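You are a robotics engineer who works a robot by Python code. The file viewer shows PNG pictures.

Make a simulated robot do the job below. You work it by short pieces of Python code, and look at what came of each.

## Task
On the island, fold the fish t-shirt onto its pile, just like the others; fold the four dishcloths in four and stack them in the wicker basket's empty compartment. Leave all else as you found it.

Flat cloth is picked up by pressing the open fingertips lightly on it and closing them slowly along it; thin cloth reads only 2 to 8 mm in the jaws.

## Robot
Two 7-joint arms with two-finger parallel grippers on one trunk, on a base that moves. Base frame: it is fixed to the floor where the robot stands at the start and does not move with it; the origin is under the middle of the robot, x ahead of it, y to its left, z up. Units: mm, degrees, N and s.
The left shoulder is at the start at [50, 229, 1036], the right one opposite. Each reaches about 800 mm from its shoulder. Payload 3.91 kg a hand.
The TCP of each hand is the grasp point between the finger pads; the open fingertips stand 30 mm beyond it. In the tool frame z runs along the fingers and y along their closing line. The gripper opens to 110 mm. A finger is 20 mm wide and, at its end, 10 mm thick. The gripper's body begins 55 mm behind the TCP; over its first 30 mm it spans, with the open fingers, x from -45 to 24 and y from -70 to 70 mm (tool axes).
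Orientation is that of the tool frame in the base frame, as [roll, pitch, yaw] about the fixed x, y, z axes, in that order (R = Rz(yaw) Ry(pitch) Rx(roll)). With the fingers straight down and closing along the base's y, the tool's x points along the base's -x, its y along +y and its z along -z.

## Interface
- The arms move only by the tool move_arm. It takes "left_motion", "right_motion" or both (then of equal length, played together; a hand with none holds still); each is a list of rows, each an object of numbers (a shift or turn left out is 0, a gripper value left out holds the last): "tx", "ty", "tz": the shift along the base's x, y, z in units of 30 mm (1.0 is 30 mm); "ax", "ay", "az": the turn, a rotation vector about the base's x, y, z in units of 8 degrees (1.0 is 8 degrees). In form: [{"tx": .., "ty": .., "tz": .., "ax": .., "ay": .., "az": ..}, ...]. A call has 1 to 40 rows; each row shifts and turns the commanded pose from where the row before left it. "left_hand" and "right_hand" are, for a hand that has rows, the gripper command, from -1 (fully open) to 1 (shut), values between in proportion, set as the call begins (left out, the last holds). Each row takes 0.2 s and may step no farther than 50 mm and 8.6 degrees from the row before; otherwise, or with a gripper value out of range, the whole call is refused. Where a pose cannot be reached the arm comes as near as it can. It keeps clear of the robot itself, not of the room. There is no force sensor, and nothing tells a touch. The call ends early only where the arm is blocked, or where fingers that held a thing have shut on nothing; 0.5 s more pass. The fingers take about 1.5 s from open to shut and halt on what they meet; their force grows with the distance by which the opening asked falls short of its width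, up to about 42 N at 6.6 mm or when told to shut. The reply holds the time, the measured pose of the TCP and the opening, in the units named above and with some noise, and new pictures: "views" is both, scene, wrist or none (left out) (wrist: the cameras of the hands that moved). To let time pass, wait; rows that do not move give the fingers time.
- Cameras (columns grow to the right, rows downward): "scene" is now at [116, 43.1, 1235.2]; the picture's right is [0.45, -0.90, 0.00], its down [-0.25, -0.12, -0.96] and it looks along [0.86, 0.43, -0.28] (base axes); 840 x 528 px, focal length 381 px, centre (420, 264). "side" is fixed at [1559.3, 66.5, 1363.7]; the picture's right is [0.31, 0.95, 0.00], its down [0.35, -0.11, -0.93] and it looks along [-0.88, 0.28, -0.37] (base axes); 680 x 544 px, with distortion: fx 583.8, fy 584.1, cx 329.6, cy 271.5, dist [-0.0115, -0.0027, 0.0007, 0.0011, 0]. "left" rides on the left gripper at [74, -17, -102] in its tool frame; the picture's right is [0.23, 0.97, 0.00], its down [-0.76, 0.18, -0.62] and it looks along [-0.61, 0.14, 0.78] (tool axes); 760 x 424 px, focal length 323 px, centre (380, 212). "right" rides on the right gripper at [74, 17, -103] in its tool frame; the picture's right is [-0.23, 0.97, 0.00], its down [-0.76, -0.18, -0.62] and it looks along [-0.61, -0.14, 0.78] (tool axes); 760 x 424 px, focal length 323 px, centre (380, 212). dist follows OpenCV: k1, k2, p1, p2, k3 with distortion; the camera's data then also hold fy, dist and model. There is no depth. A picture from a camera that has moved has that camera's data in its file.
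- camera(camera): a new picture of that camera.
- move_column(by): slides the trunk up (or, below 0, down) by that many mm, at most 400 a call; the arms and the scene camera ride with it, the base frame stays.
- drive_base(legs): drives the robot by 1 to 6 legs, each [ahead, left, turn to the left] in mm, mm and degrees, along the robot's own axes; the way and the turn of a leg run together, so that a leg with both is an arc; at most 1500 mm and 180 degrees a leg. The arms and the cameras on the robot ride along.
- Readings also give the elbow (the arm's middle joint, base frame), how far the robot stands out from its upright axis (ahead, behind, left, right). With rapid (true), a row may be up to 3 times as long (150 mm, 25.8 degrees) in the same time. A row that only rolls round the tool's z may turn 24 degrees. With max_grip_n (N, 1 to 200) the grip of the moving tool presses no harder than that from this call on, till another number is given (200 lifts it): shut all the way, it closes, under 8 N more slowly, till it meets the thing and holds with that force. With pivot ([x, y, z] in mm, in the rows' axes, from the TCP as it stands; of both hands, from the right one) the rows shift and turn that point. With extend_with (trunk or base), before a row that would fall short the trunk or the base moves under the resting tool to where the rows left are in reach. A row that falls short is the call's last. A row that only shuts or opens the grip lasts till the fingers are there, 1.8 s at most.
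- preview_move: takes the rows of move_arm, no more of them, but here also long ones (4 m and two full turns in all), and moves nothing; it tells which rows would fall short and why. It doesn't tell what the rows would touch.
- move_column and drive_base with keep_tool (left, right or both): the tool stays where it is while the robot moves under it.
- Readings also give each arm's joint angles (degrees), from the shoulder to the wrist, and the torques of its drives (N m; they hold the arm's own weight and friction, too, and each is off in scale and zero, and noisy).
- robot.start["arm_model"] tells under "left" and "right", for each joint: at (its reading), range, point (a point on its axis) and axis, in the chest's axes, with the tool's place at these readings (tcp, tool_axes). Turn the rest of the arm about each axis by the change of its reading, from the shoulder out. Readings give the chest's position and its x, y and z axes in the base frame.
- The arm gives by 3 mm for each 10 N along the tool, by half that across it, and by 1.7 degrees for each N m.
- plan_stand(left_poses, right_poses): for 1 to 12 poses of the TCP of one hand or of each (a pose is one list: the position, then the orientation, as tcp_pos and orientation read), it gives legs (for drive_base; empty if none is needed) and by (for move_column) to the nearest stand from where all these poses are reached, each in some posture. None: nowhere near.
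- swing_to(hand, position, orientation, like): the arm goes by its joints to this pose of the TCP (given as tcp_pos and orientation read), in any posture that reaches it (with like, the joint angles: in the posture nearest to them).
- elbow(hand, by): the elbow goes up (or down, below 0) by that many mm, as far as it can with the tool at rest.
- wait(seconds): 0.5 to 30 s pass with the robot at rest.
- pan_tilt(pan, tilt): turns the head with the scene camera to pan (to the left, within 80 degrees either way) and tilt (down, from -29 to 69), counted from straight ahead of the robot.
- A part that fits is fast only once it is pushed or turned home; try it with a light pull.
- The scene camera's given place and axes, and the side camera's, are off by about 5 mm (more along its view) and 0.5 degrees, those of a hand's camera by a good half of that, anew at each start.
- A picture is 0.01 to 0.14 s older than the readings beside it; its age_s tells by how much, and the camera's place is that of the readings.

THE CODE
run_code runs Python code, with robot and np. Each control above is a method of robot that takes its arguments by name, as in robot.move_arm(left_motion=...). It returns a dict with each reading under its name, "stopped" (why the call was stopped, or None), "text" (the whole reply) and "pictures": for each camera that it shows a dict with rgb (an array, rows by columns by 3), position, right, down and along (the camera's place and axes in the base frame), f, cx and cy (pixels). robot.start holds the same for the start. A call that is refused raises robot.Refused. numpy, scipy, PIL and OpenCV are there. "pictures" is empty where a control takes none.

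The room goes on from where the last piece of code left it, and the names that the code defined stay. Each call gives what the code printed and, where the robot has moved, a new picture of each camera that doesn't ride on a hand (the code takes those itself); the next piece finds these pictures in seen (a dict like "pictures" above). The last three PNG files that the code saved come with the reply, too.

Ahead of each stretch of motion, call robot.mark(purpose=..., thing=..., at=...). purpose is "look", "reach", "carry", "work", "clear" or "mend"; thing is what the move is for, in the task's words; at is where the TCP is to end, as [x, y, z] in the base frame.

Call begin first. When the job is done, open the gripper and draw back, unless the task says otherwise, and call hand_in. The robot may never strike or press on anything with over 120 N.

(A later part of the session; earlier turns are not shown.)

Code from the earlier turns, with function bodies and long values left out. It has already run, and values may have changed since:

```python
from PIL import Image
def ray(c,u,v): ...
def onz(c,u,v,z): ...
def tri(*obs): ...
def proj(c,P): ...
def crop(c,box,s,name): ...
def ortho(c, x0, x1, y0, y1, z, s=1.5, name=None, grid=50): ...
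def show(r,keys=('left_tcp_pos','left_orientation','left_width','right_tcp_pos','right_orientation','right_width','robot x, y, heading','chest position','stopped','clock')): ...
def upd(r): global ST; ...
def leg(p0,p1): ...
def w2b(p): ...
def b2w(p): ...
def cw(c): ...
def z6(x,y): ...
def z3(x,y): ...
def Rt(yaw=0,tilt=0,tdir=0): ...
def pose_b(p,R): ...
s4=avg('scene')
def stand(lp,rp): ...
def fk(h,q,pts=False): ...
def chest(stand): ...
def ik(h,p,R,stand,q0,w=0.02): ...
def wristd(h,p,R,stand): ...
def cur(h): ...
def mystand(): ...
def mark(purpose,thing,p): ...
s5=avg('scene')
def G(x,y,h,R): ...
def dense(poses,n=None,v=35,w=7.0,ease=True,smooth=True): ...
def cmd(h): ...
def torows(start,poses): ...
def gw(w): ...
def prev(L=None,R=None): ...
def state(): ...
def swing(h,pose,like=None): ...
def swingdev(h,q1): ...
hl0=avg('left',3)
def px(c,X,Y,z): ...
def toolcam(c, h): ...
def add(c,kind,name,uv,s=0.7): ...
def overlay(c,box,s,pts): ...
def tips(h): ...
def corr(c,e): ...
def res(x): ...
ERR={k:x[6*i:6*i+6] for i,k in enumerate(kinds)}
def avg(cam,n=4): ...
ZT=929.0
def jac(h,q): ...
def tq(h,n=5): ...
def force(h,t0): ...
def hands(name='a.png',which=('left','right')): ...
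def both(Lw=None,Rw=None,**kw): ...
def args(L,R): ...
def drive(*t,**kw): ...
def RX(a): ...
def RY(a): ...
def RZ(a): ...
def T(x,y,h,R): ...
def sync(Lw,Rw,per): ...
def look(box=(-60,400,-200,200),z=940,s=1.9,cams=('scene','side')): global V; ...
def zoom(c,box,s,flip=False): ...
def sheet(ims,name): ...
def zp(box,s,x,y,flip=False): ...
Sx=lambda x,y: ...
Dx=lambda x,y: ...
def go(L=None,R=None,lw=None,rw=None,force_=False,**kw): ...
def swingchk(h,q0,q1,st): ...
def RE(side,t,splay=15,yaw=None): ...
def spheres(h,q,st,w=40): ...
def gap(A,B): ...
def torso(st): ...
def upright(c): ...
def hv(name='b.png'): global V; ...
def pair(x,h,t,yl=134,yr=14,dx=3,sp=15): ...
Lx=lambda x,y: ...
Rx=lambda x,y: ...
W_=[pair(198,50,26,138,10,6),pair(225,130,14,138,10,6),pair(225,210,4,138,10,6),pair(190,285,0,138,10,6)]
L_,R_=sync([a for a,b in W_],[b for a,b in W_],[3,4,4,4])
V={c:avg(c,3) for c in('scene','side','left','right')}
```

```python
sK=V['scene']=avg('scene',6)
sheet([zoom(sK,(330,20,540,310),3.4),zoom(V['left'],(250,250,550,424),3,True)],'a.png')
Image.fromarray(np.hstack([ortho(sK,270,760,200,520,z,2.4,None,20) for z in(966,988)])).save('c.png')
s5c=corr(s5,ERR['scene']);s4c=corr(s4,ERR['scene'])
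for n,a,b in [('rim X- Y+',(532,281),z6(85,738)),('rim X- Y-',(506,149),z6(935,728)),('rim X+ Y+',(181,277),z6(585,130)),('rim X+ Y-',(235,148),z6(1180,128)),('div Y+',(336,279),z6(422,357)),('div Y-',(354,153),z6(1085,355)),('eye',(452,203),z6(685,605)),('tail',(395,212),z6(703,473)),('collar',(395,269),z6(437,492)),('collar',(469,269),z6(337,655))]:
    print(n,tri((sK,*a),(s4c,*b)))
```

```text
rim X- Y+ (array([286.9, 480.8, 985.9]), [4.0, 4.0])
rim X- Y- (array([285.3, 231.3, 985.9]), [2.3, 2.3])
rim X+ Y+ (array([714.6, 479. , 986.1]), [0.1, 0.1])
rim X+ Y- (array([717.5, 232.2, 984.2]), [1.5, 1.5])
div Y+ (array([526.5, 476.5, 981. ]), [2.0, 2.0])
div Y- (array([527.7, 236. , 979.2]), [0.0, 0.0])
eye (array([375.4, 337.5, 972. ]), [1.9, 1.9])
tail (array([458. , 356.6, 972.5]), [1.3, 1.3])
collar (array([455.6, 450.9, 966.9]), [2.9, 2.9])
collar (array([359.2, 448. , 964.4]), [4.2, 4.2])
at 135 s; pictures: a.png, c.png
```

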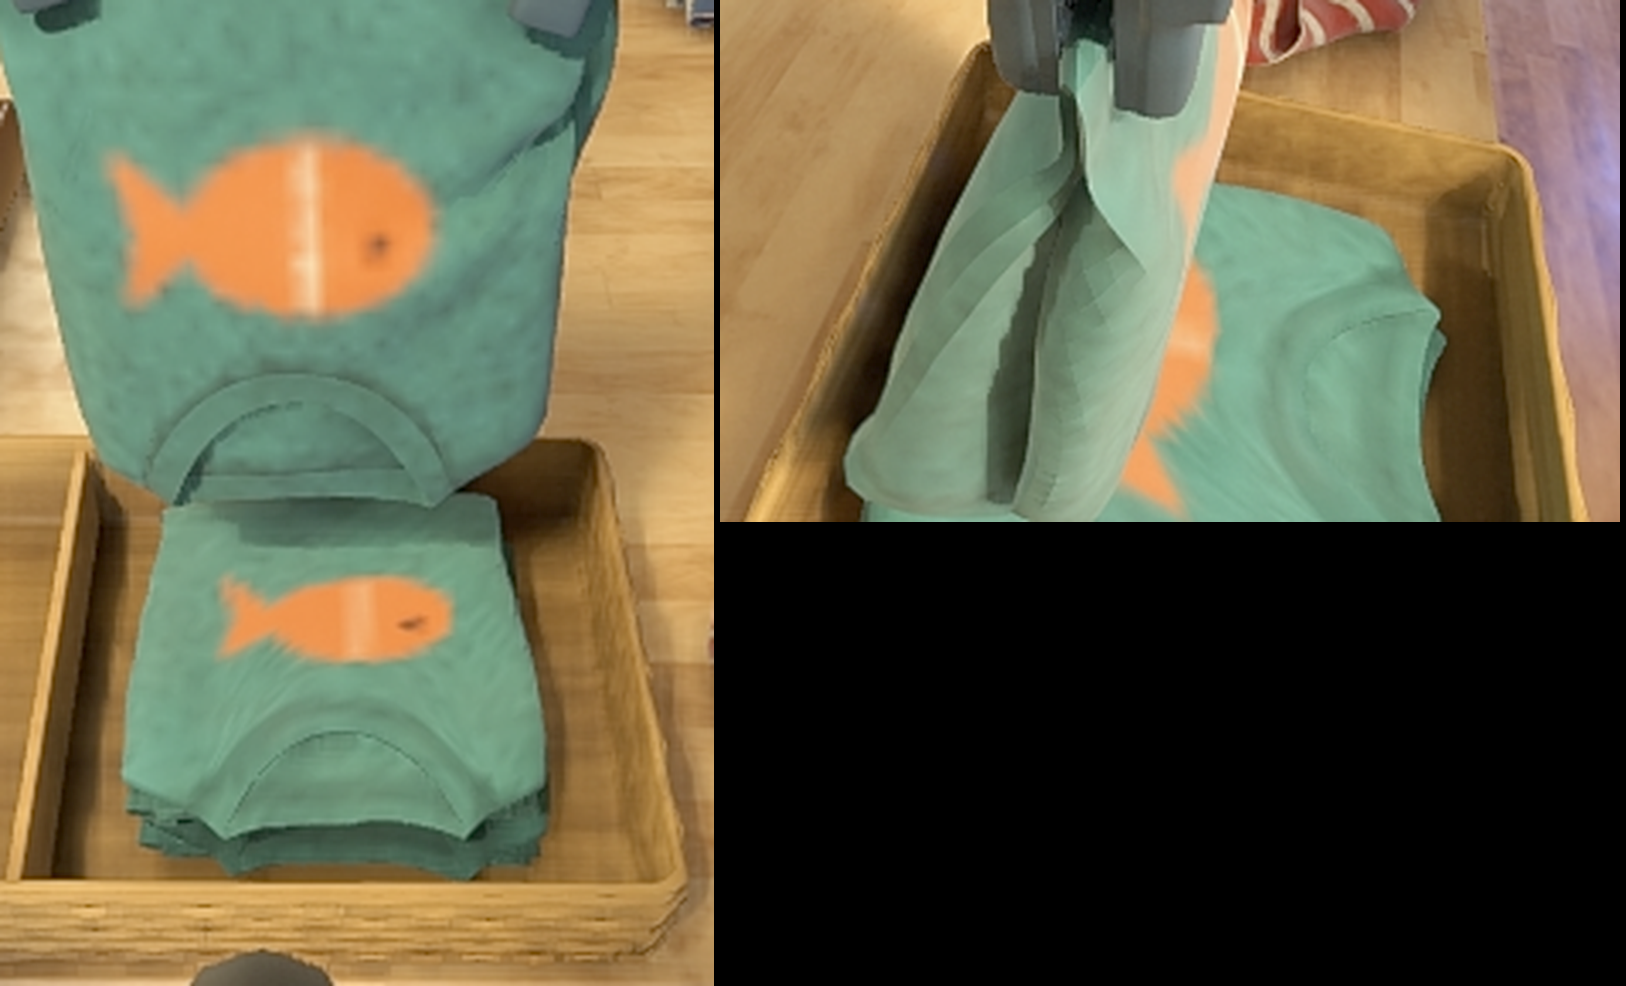

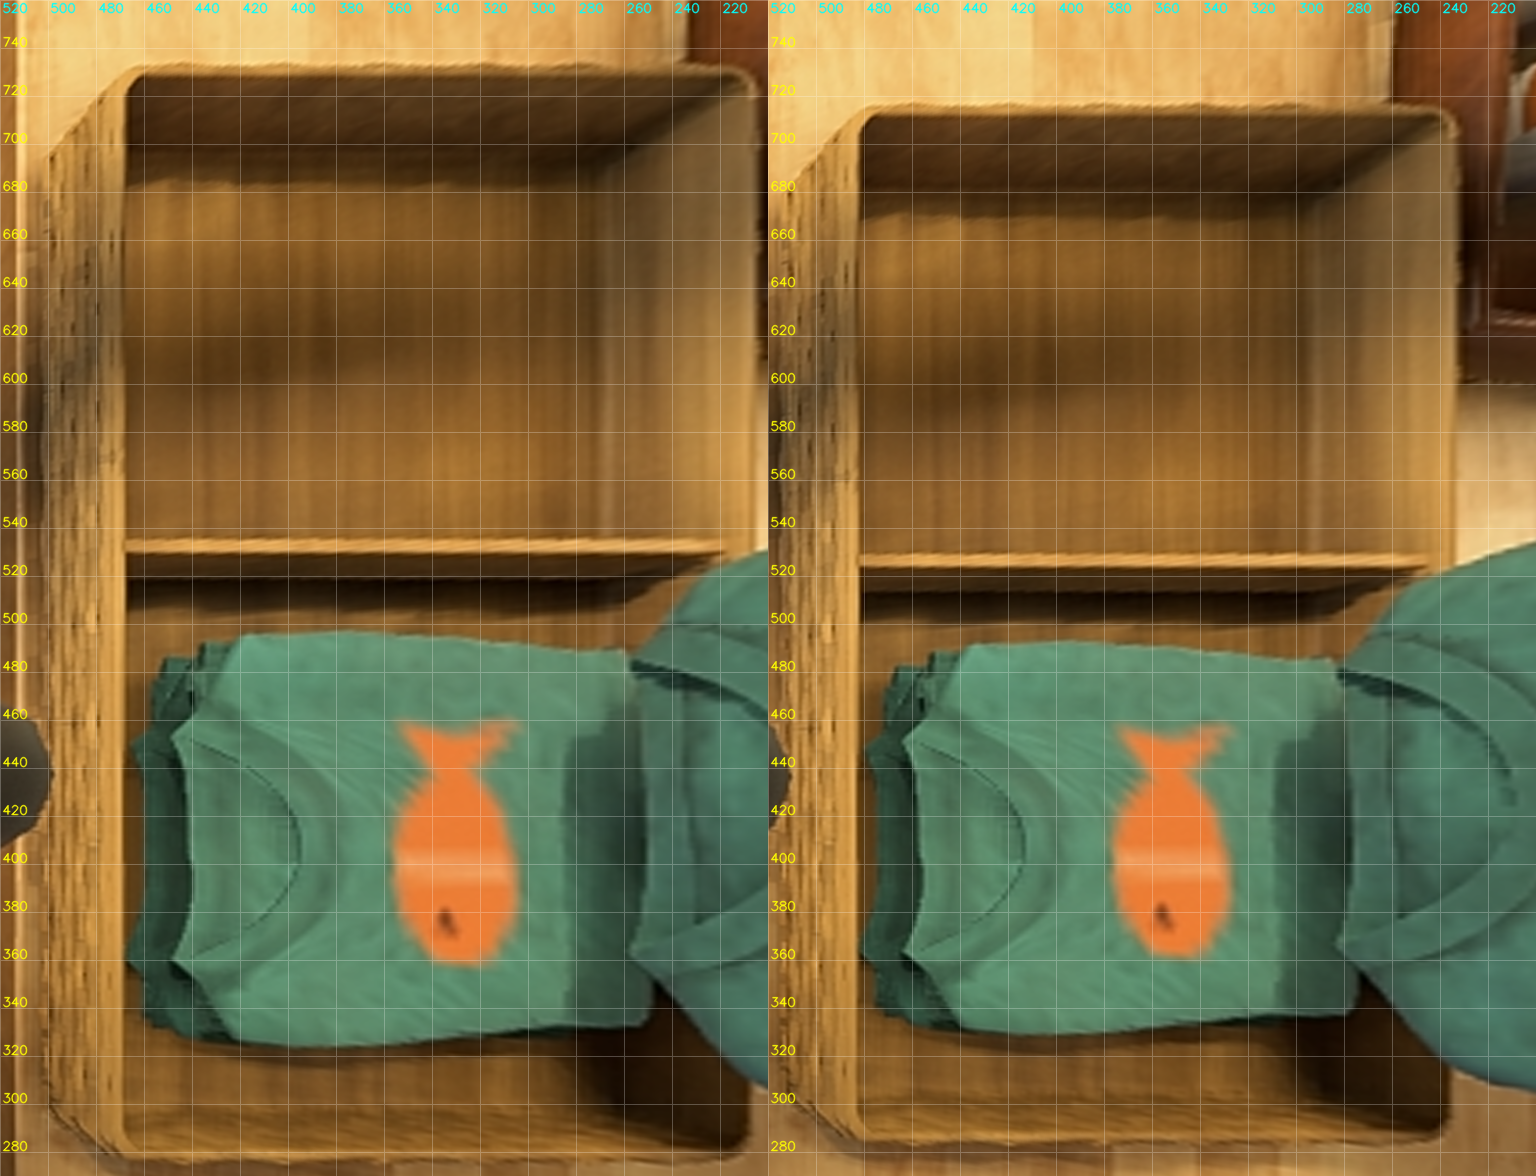

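```python
def ony(c,u,v,y):
    o,d=ray(c,u,v);return o+d*(y-o[1])/d[1]
print(ony(sK,382,168,338).round(),ony(sK,457,168,338).round())
def pk(y,z,t,sp=15,xc=406,half=64):
    return T(xc+half,y+2,z-ZT,RZ(-90)@RE('left',t,sp)),T(xc-half,y-2,z-ZT,RZ(-90)@RE('right',t,sp))
mark('carry','fish t-shirt',(470,280,1030))
W_=[pk(410,1205,0),pk(460,1172,0),pk(452,1152,0)]
L_,R_=sync([a for a,b in W_],[b for a,b in W_],[5,4,2]);go(L_,R_);hv()
```

```text
[ 472.  338. 1036.] [ 372.  338. 1036.]
t 138.1 stand [ 423.2  835.8  -89.8 1235.7]
 left: tcp [ 477.8  452.7 1181.3] tip [ 470.   452.7 1152.3] z [-0.26 -0.   -0.97] y [-0. -1.  0.] w 6.1 q [117.  35. -96. 111. 118. -76. -16.] tq [10.75, -0.93, 6.34, -2.16, 0.18, 0.15, -0.1]
 right: tcp [ 333.8  450.2 1180.7] tip [ 341.5  450.2 1151.7] z [ 0.26  0.   -0.97] y [-0.  1.  0.] w 6.9 q [111.  41. -90. 113. 114. -82. -17.] tq [11.14, -0.78, 5.52, -2.23, -0.01, 0.18, 0.04]
at 138 s; pictures: scene, side, b.png
```

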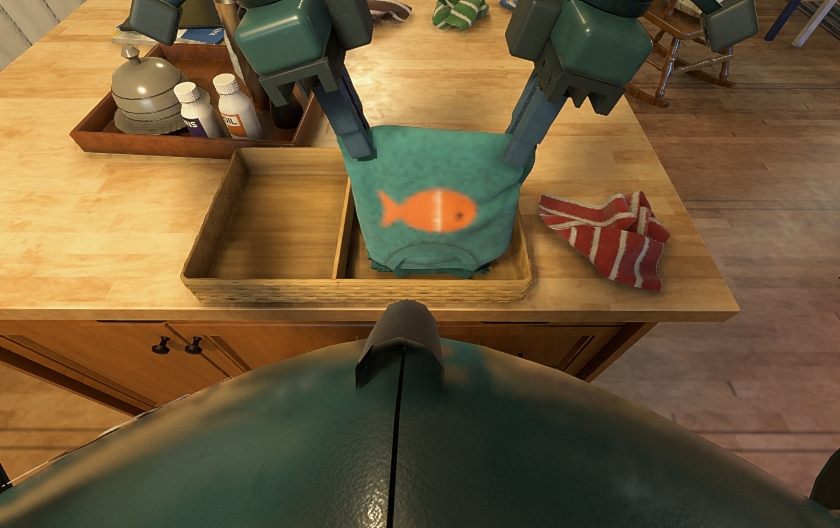

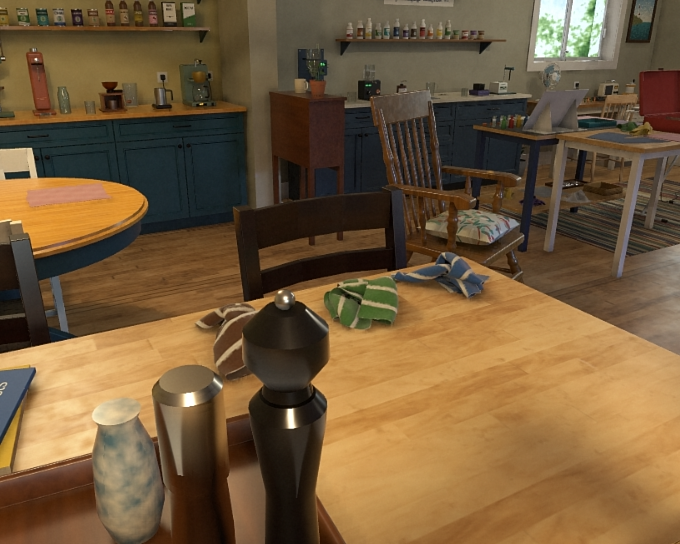

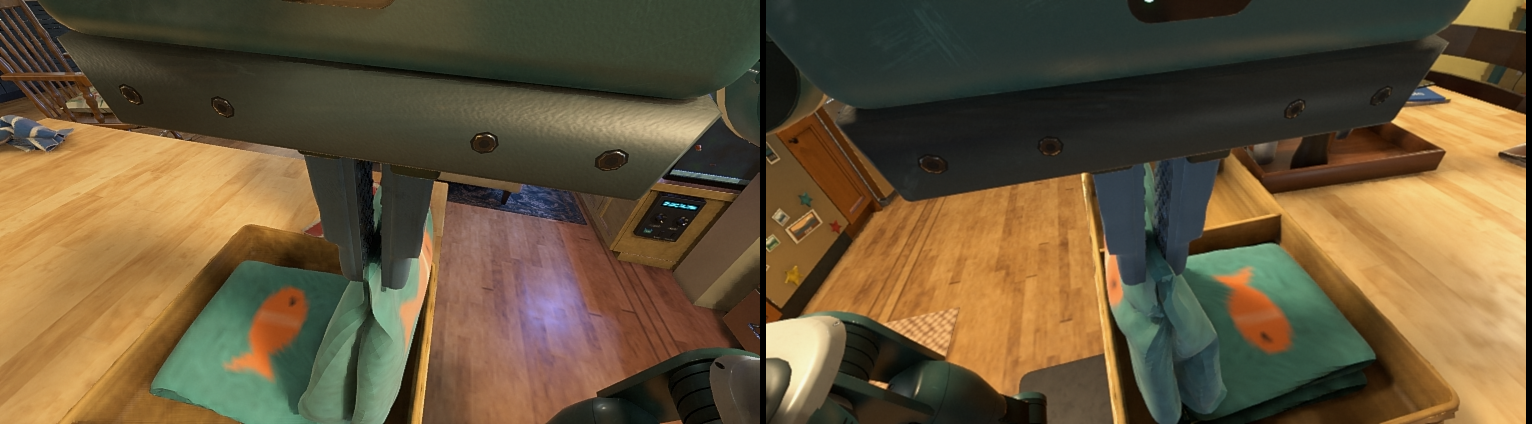

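```python
mark('carry','fish t-shirt',(470,275,1030))
W_=[pk(468,1150,0),pk(452,1140,-2),pk(400,1125,-6),pk(345,1090,-11,17),pk(303,1045,-15,19),pk(284,1012,-18,20)]
L_,R_=sync([a for a,b in W_],[b for a,b in W_],[2,2,3,3,3,3]);go(L_,R_);hv()
sheet([zoom(V['scene'],(330,110,540,310),4.5)],'a.png')
```

```text
t 142.3 stand [ 423.2  835.9  -89.8 1236.3]
 left: tcp [ 479.9  276.7 1038.5] tip [ 469.5  285.2 1011.7] z [-0.35  0.28 -0.89] y [ 0.   -0.95 -0.3 ] w 6.1 q [ 90.  12. -98.  47. 122. -87. -54.] tq [16.44, 0.53, 4.55, 0.04, 0.39, -0.05, 0.05]
 right: tcp [ 331.8  273.9 1038.7] tip [ 342.1  282.7 1011.9] z [ 0.34  0.29 -0.89] y [-0.    0.95  0.31] w 6.9 q [ 89.  17. -94.  49. 118. -90. -56.] tq [16.73, 0.97, 4.68, -0.55, 0.21, -0.11, 0.03]
at 142 s; pictures: scene, side, b.png, a.png
```

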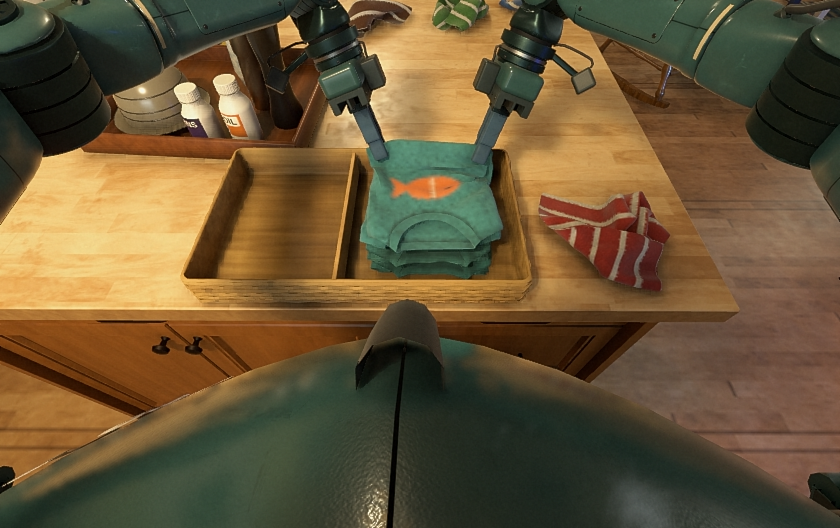

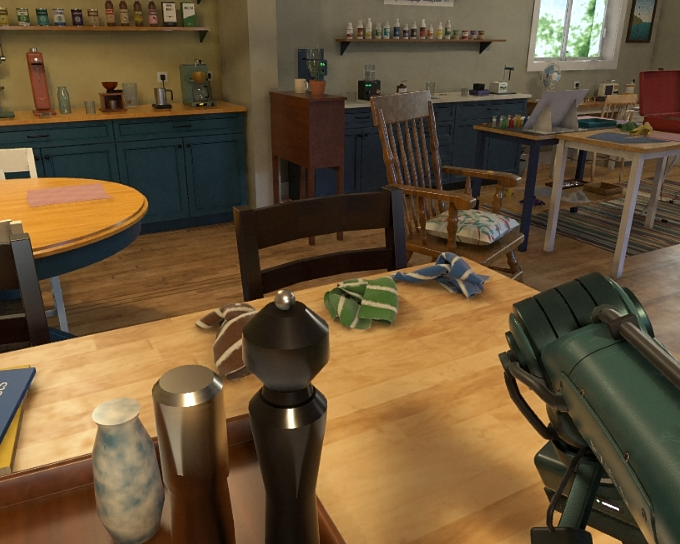

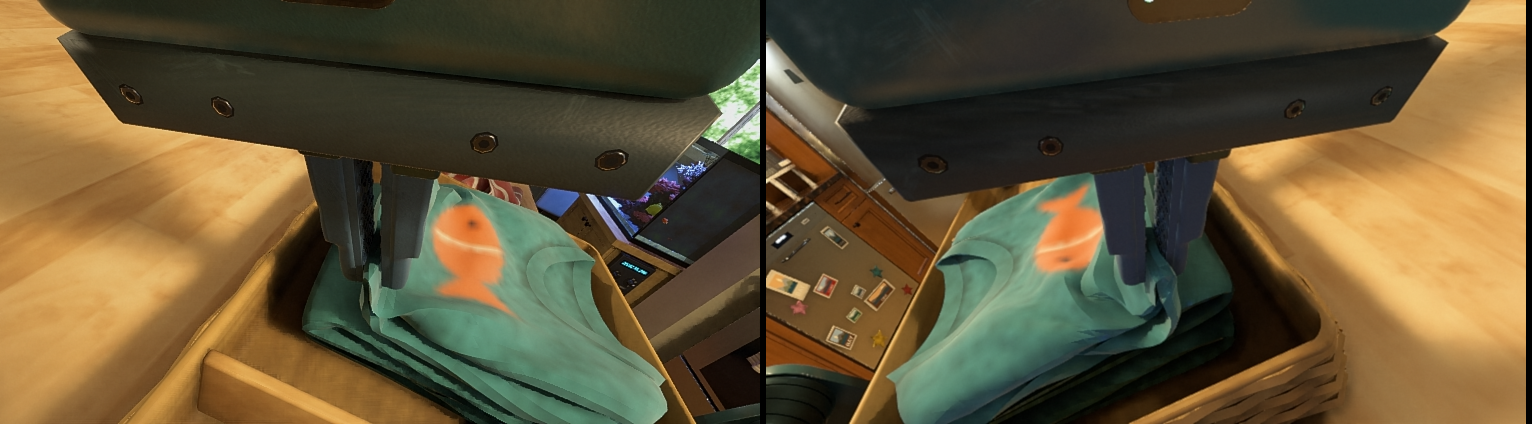

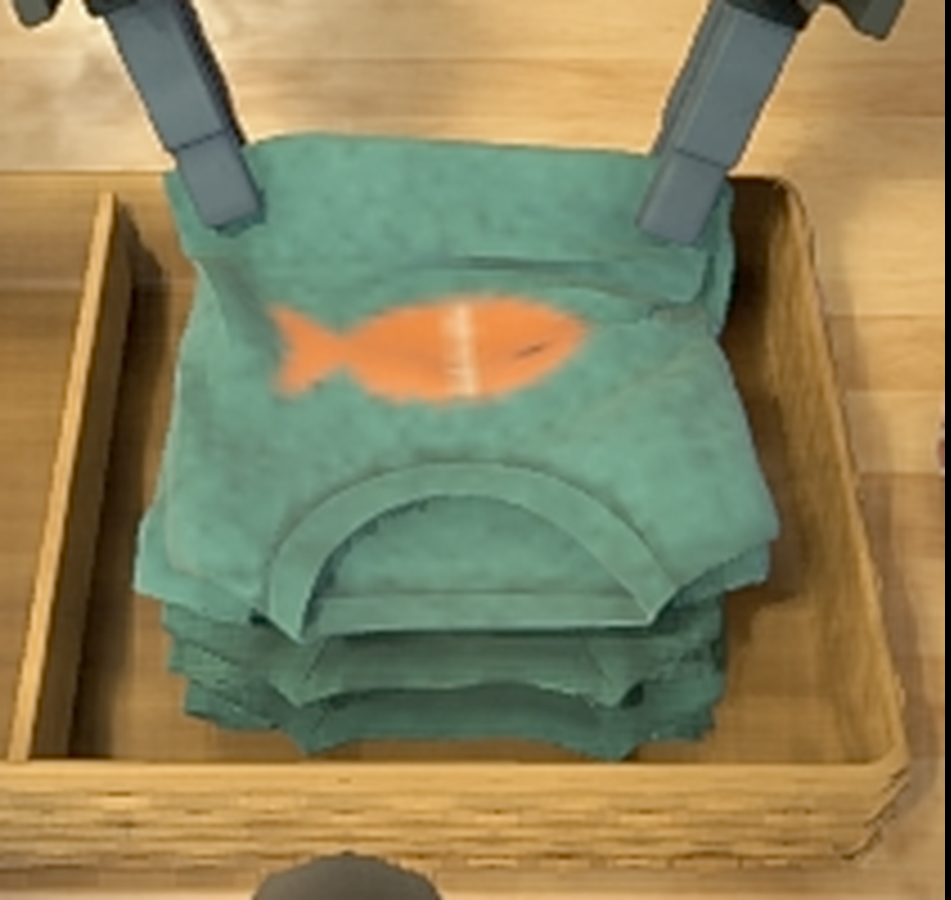

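```python
mark('carry','fish t-shirt',(470,265,1030))
W_=[pk(274,1003,-19,20)]
L_,R_=sync([a for a,b in W_],[b for a,b in W_],2);go(L_,R_,quiet=True)
mark('clear','fish t-shirt',(520,380,1130))
W_=[pk(270,1003,-18,20),pk(256,1004,-13,20),pk(236,1008,-6,20),pk(236,1050,-2,20),pk(330,1095,3,18,half=90),pk(400,1100,5,15,half=125)]
L_,R_=sync([a for a,b in W_],[b for a,b in W_],[1,2,3,2,4,3]);go(L_,R_,lw=36,rw=36);hv()
sheet([zoom(V['scene'],(330,110,540,310),4.5),ortho(V['scene'],280,560,200,500,998,3,None,20)],'a.png')
```

```text
t 147.1 stand [ 423.1  835.5  -89.8 1235.2]
 left: tcp [ 538.6  403.3 1128.2] tip [ 530.7  400.8 1099.4] z [-0.26 -0.08 -0.96] y [-0.   -1.    0.09] w 36.1 q [ 113.   43. -104.  111.  109.  -70.  -26.] tq [10.66, -1.74, 6.19, -1.67, 0.12, 0.13, -0.06]
 right: tcp [ 273.2  399.9 1128.6] tip [ 281.   397.4 1099.7] z [ 0.26 -0.08 -0.96] y [ 0.    1.   -0.09] w 35.9 q [108.  50. -97. 111. 106. -76. -30.] tq [10.99, -1.72, 6.49, -1.66, 0.04, 0.1, -0.07]
at 147 s; pictures: scene, side, b.png, a.png
```

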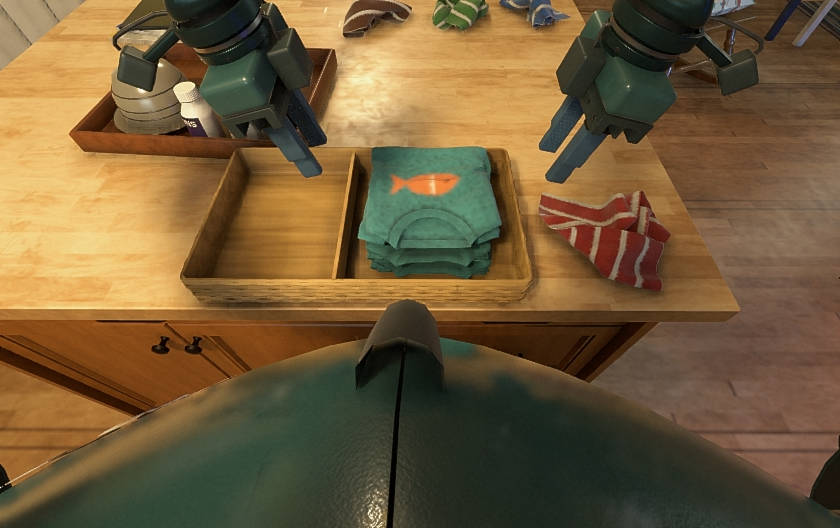

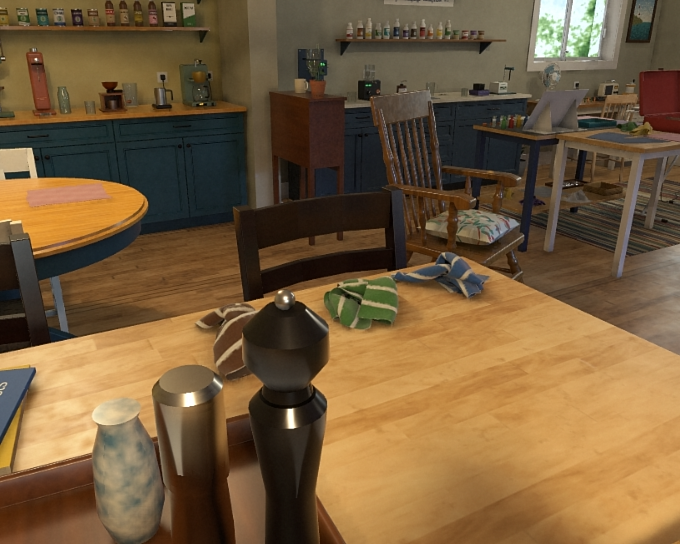

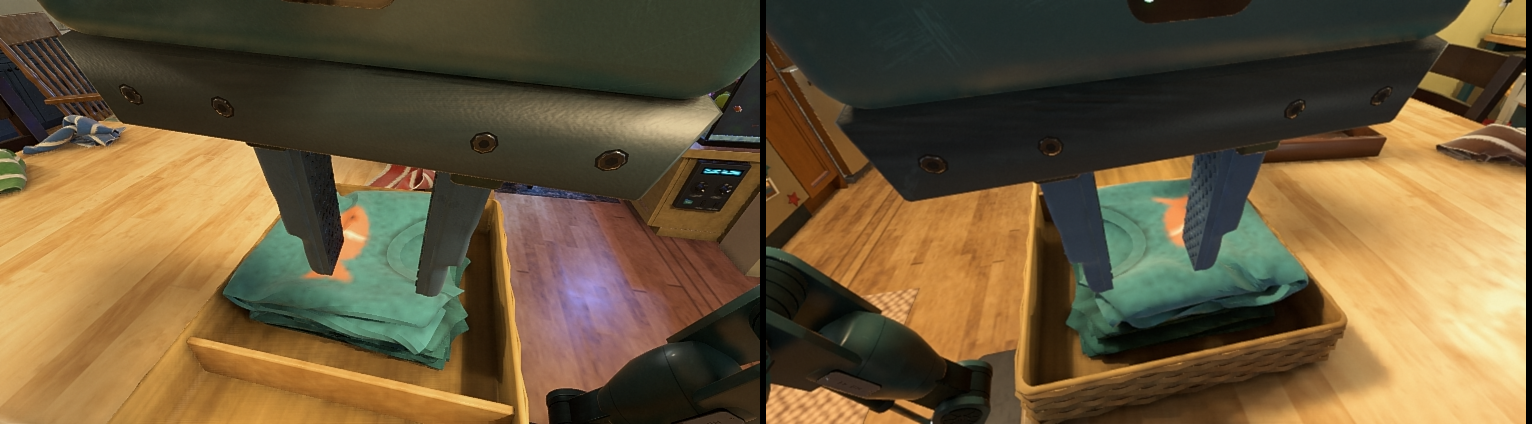

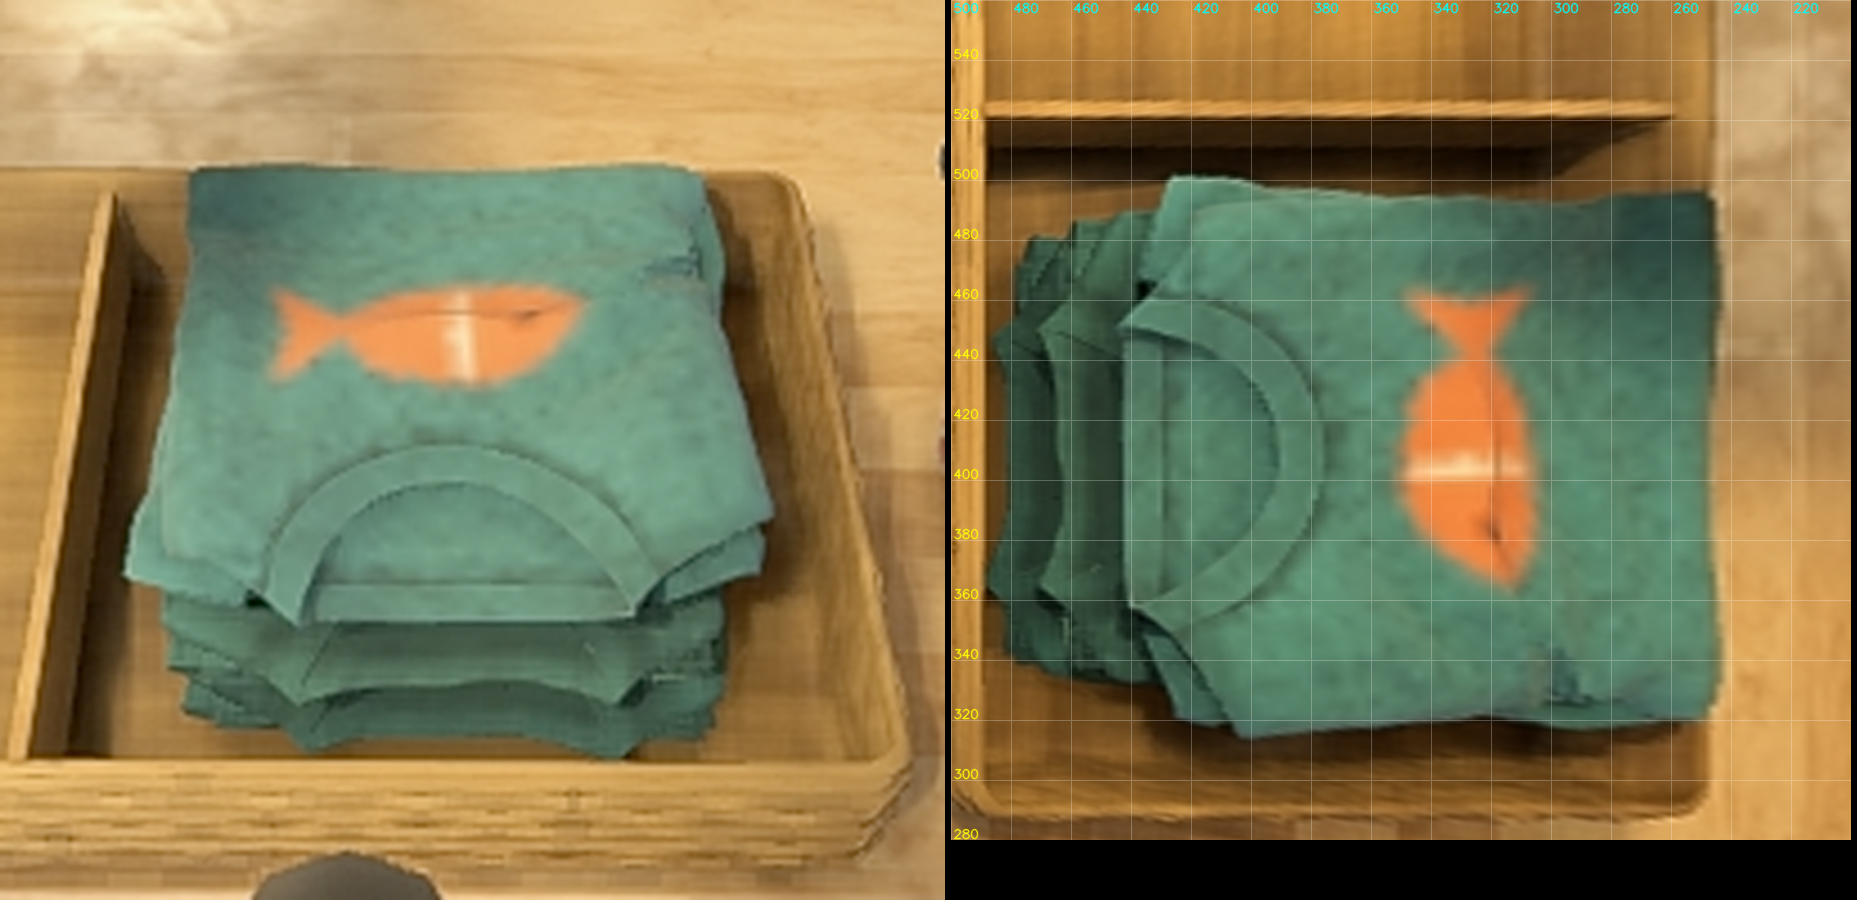

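```python
V={c:avg(c,8) for c in('scene','left','right')};sK=V['scene']
sheet([zoom(V['left'],(200,160,520,400),2.7,True),zoom(V['right'],(270,160,590,400),2.7,True)],'a.png')
sheet([zoom(sK,(530,178,680,300),6),zoom(s4c,(80,200,250,320),5.3)],'b.png')
sheet([zoom(s5c,(72,148,242,268),5.3),zoom(corr(hl0,ERR['left']),(110,130,330,280),4,True)],'c.png')
```

```text
at 147 s; pictures: a.png, b.png, c.png
```

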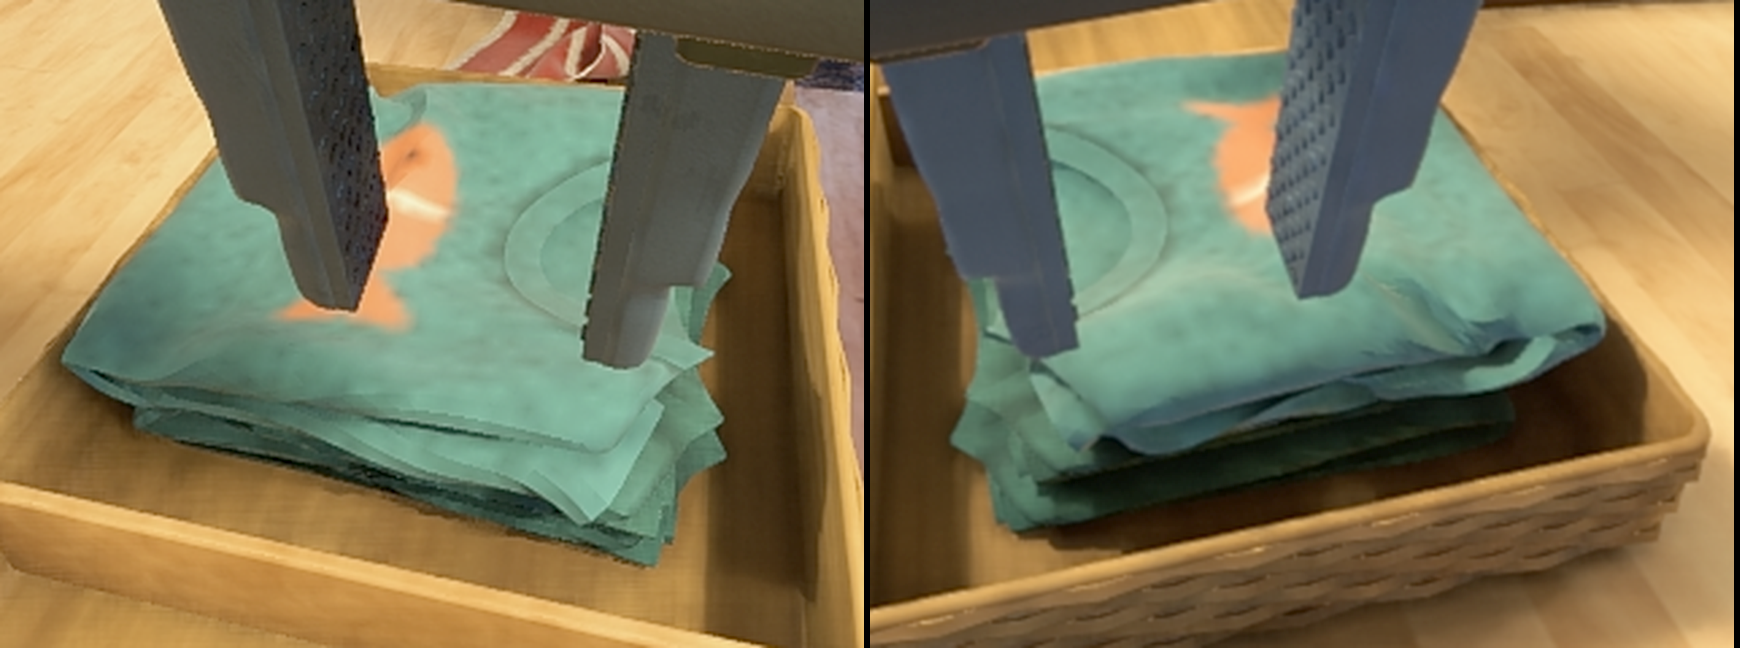

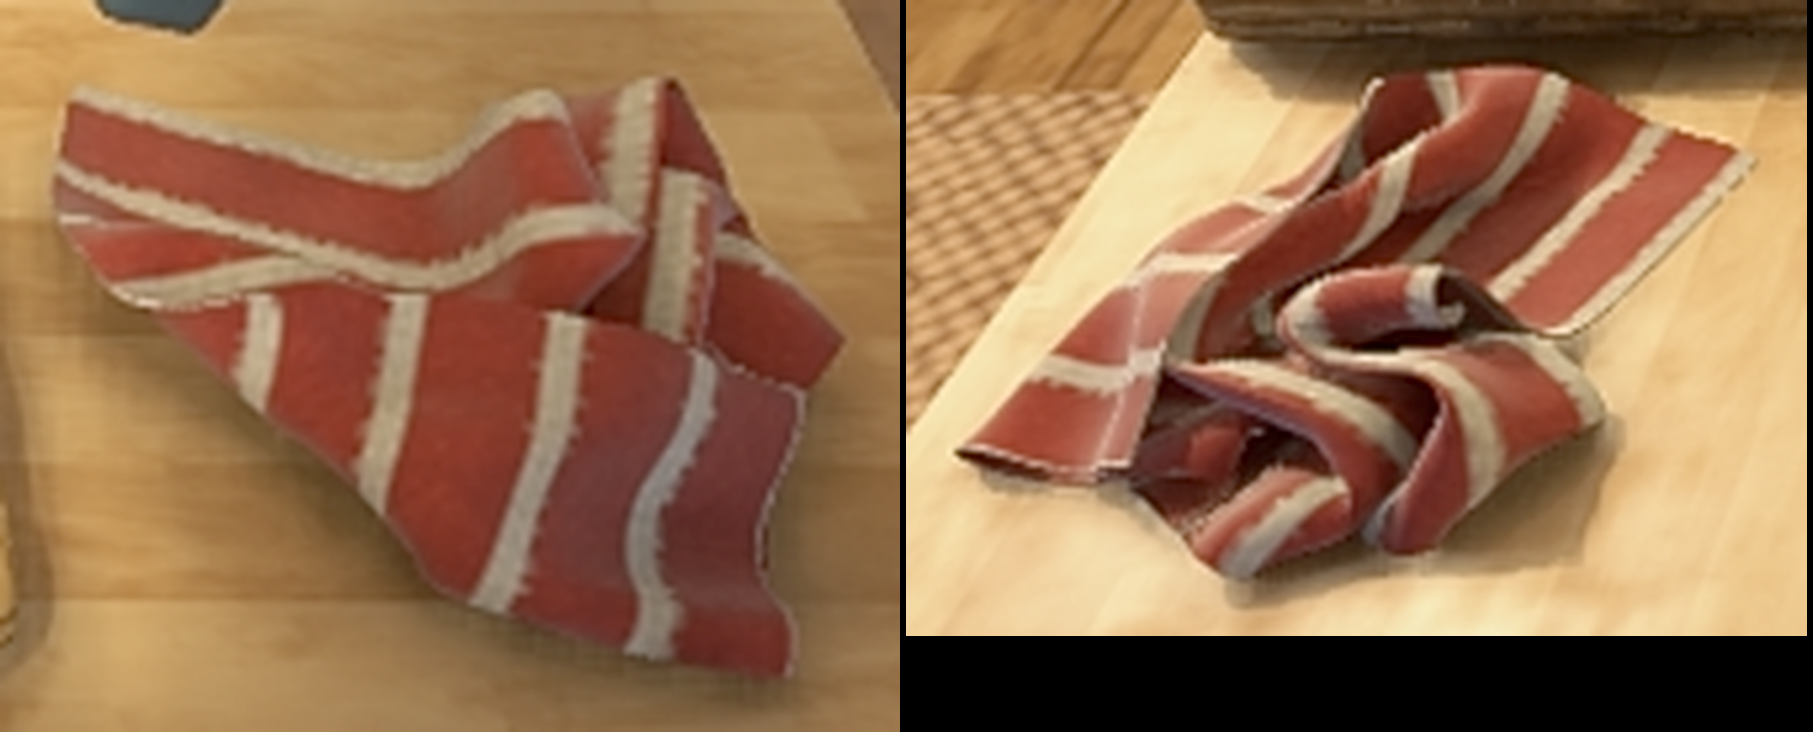

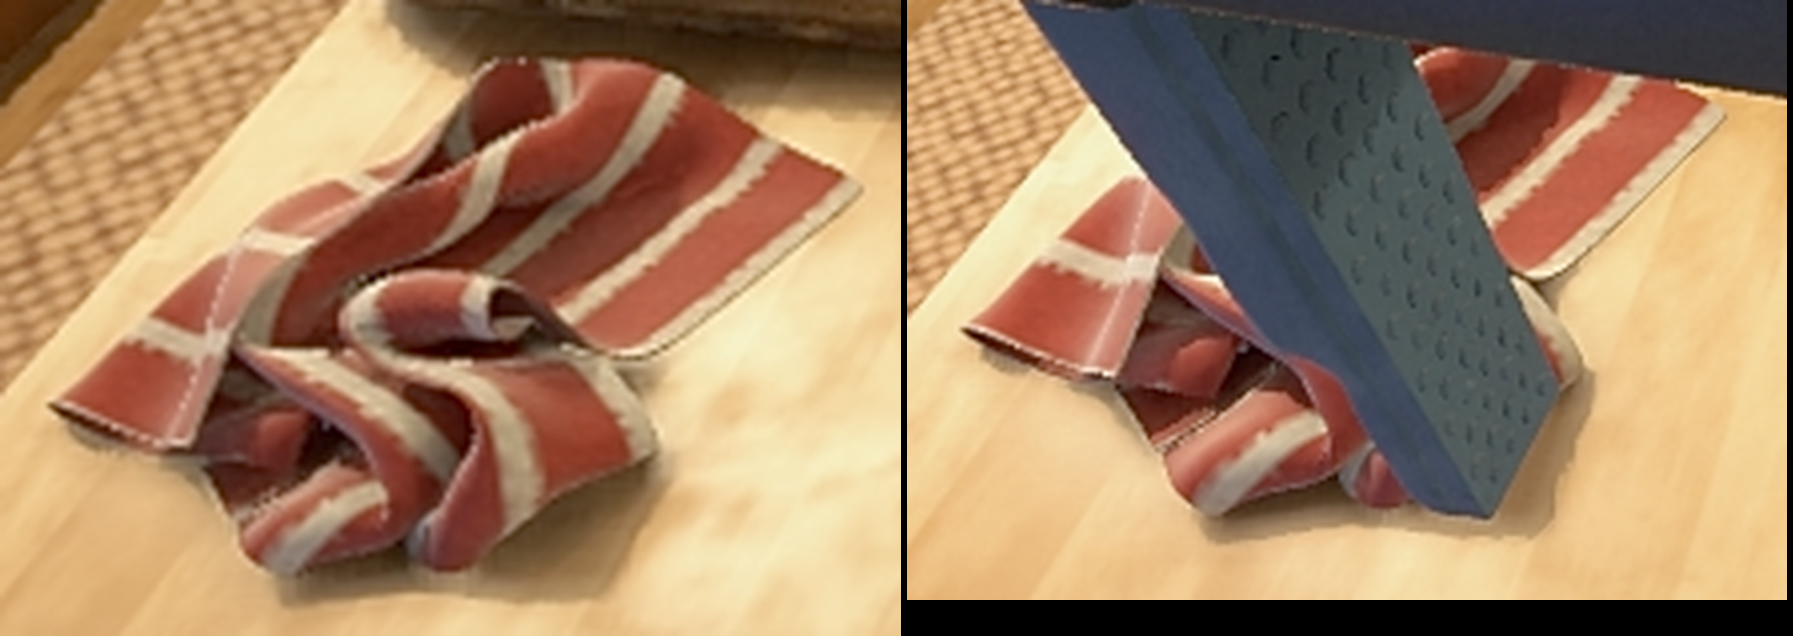

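```python
hl0c=corr(hl0,ERR['left'])
K_=lambda x,y:(sK,*zp((530,178),6,x,y));S4_=lambda x,y:(s4c,*zp((80,200),5.3,x-906,y));S5_=lambda x,y:(s5c,*zp((72,148),5.3,x,y));H_=lambda x,y:(hl0c,*zp((110,130),4,x-906,y,True))
print('A',tri(K_(80,88),S4_(1755,160),S5_(862,187),H_(1726,113)))
print('A edge',tri(K_(405,165),S4_(1555,335),S5_(635,358),H_(1530,278)))
print('B',tri(K_(803,395),S4_(1128,468),S5_(190,443),H_(1120,372)))
print('B fold',tri(K_(795,672),S4_(957,455),S5_(50,405),H_(962,328)))
print('B edge s1',tri(K_(700,350),S4_(1162,365),S5_(232,343)))
print('B edge s2',tri(K_(568,313),S4_(1232,258),S5_(308,245)))
print('C',tri(K_(665,78),S4_(1603,420),S5_(655,450)))
print('loop',tri(K_(545,92),S4_(1440,268),S5_(492,278)))
print('D?',tri(K_(845,338),S4_(1225,575),S5_(280,572)))
```

```text
A (array([220.6, 273.4, 932.7]), [3.1, 2.2, 2.0, 5.5])
A edge (array([140.4, 308.8, 936. ]), [0.3, 2.5, 0.8, 2.7])
B (array([ 79.5, 397.7, 952.6]), [3.0, 1.2, 1.9, 4.2])
B fold (array([ 98. , 464.7, 937.3]), [3.2, 0.6, 1.6, 3.7])
B edge s1 (array([106.9, 395.8, 965.1]), [0.8, 0.6, 1.3])
B edge s2 (array([139.9, 389.2, 972. ]), [2.4, 1.2, 1.2])
C (array([ 87.8, 279.5, 952.1]), [19.2, 7.4, 11.9])
loop (array([128.4, 323.2, 978.3]), [2.8, 1.4, 1.6])
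D? (array([ 51.7, 368.2, 938.2]), [3.7, 1.1, 3.1])
at 147 s; pictures: none, as the robot has not moved
```

```python
ZT=932.5
mark('reach','red dishcloth',(208,292,965))
drive((165,818,-90))
st=mystand()
RA=Rt(67);RB=Rt(-8)
for h,pose,yaws in(('left',T(208,292,60,RA),None),('right',T(90,410,80,RB),None)):
    print(h,ik(h,*pose,st,np.array([100,30,-100,90,95,-80,-140 if h=='left' else -20.])))
state()
```

```text
stand (np.float64(168.6), np.float64(817.7), -90.0, np.float64(1235.3)) None None
left (array([  94.,   14., -101.,   74.,   97.,  -82., -144.]), 0.0, array([ 452.,  462., 1254.]))
right (array([ 100.,   29., -102.,  109.,   96.,  -81.,   -4.]), 0.0, array([-196.,  491., 1278.]))
 left: tcp [ 282.7  385.3 1128.7] tip [ 274.9  382.8 1099.9] z [-0.26 -0.08 -0.96] y [-0.01 -1.    0.09] w 36.1 q [ 113.   43. -104.  111.  109.  -70.  -27.] tq [10.8, -0.88, 6.15, -1.24, 0.08, 0.28, -0.01]
 right: tcp [  17.4  382.6 1129. ] tip [  25.2  380.  1100.1] z [ 0.26 -0.09 -0.96] y [ 0.    1.   -0.09] w 35.9 q [108.  50. -97. 111. 106. -76. -30.] tq [11.52, -1.44, 5.9, -1.67, -0.09, 0.15, 0.01]
at 150 s; pictures: scene, side
```

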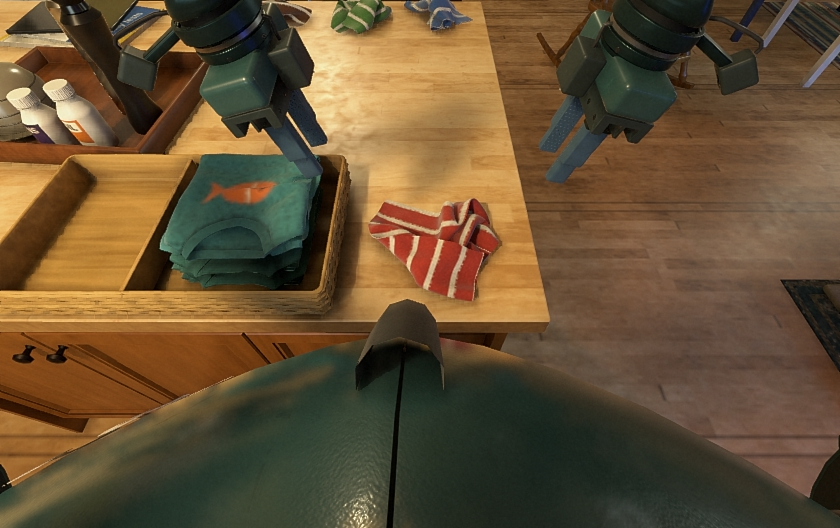

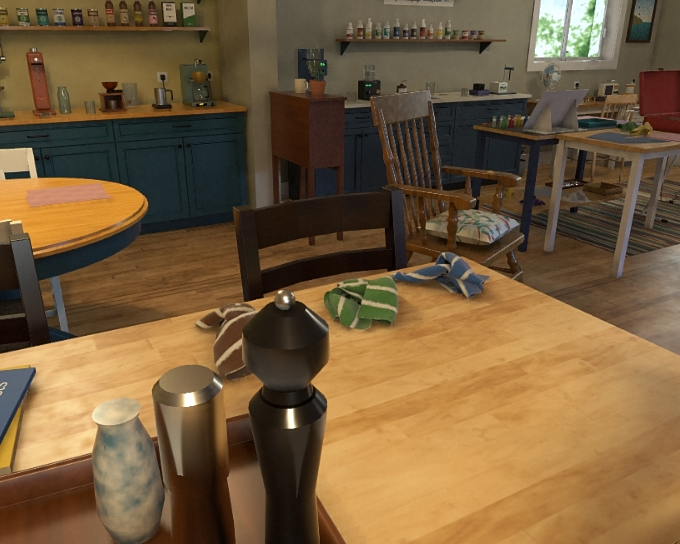

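```python
from scipy.spatial import cKDTree
def boxpts(x0,x1,y0,y1,z0,z1,s=12):
    g=[np.linspace(a,b,max(2,int((b-a)/s)+1)) for a,b in((x0,x1),(y0,y1),(z0,z1))]
    return np.stack(np.meshgrid(*g),-1).reshape(-1,3)
def handpts(h,pose,w=30):
    p,R=pose;s=-1 if h=='left' else 1
    B=[boxpts(-45,24,-70,70,-110,-55),boxpts(-42,42,-42,42,-225,-110,16),boxpts(62,122,s*20-26,s*20+26,-150,-88),boxpts(-10,10,w/2,w/2+14,-55,30),boxpts(-10,10,-w/2-14,-w/2,-55,30)]
    return np.vstack(B)@R.T+p
def hgap(a,b,w=30): return round(float(cKDTree(handpts('left',a,w)).query(handpts('right',b,w))[0].min()))
def Ry_(yaw,lean=0,roll=0):
    """vertical hand at this yaw; lean>0 puts the wrist toward the camera side; roll>0 raises the +y finger"""
    return Rt(yaw)@RY(-lean)@RX(-roll)
print(Ry_(0,20)[:,2],Ry_(0,0,20)[:,1])
RA=Ry_(67,10);RB=Ry_(-8,22)
print(hgap(T(208,292,3,RA),T(90,410,15,RB)),hgap(T(208,292,60,RA),T(85,410,70,RB)))
L_,R_=both([T(208,292,60,RA)],[T(80,410,80,RB)]);go(L_,R_,lw=30,rw=36)
V={c:avg(c,4) for c in('scene','left','right')};sheet([upright(V['left']),upright(V['right'])],'b.png')
sheet([ortho(V['left'],150,290,220,380,934,5,None,20),ortho(V['right'],30,170,330,490,955,5,None,20)],'a.png')
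```

```text
[ 0.34202014  0.         -0.93969262] [0.         0.93969262 0.34202014]
57 62
t 154.7 stand [ 167.9  817.6  -90.  1234.6]
 left: tcp [ 206.3  287.9 1022.1] tip [208.4 292.7 992.5] z [ 0.07  0.16 -0.99] y [-0.92  0.39 -0.  ] w 30.0 q [  93.    7. -102.   59.  103.  -91. -152.] tq [15.46, 0.49, 5.13, -0.27, 0.08, -0.12, 0.04]
 right: tcp [  68.2  411.1 1041.5] tip [  79.3  409.5 1013.7] z [ 0.37 -0.05 -0.93] y [ 0.13  0.99 -0.  ] w 35.9 q [  98.   47. -102.  117.   97.  -60.  -14.] tq [11.5, -0.42, 5.87, -0.54, -0.02, 0.28, -0.06]
at 155 s; pictures: scene, side, b.png, a.png
```

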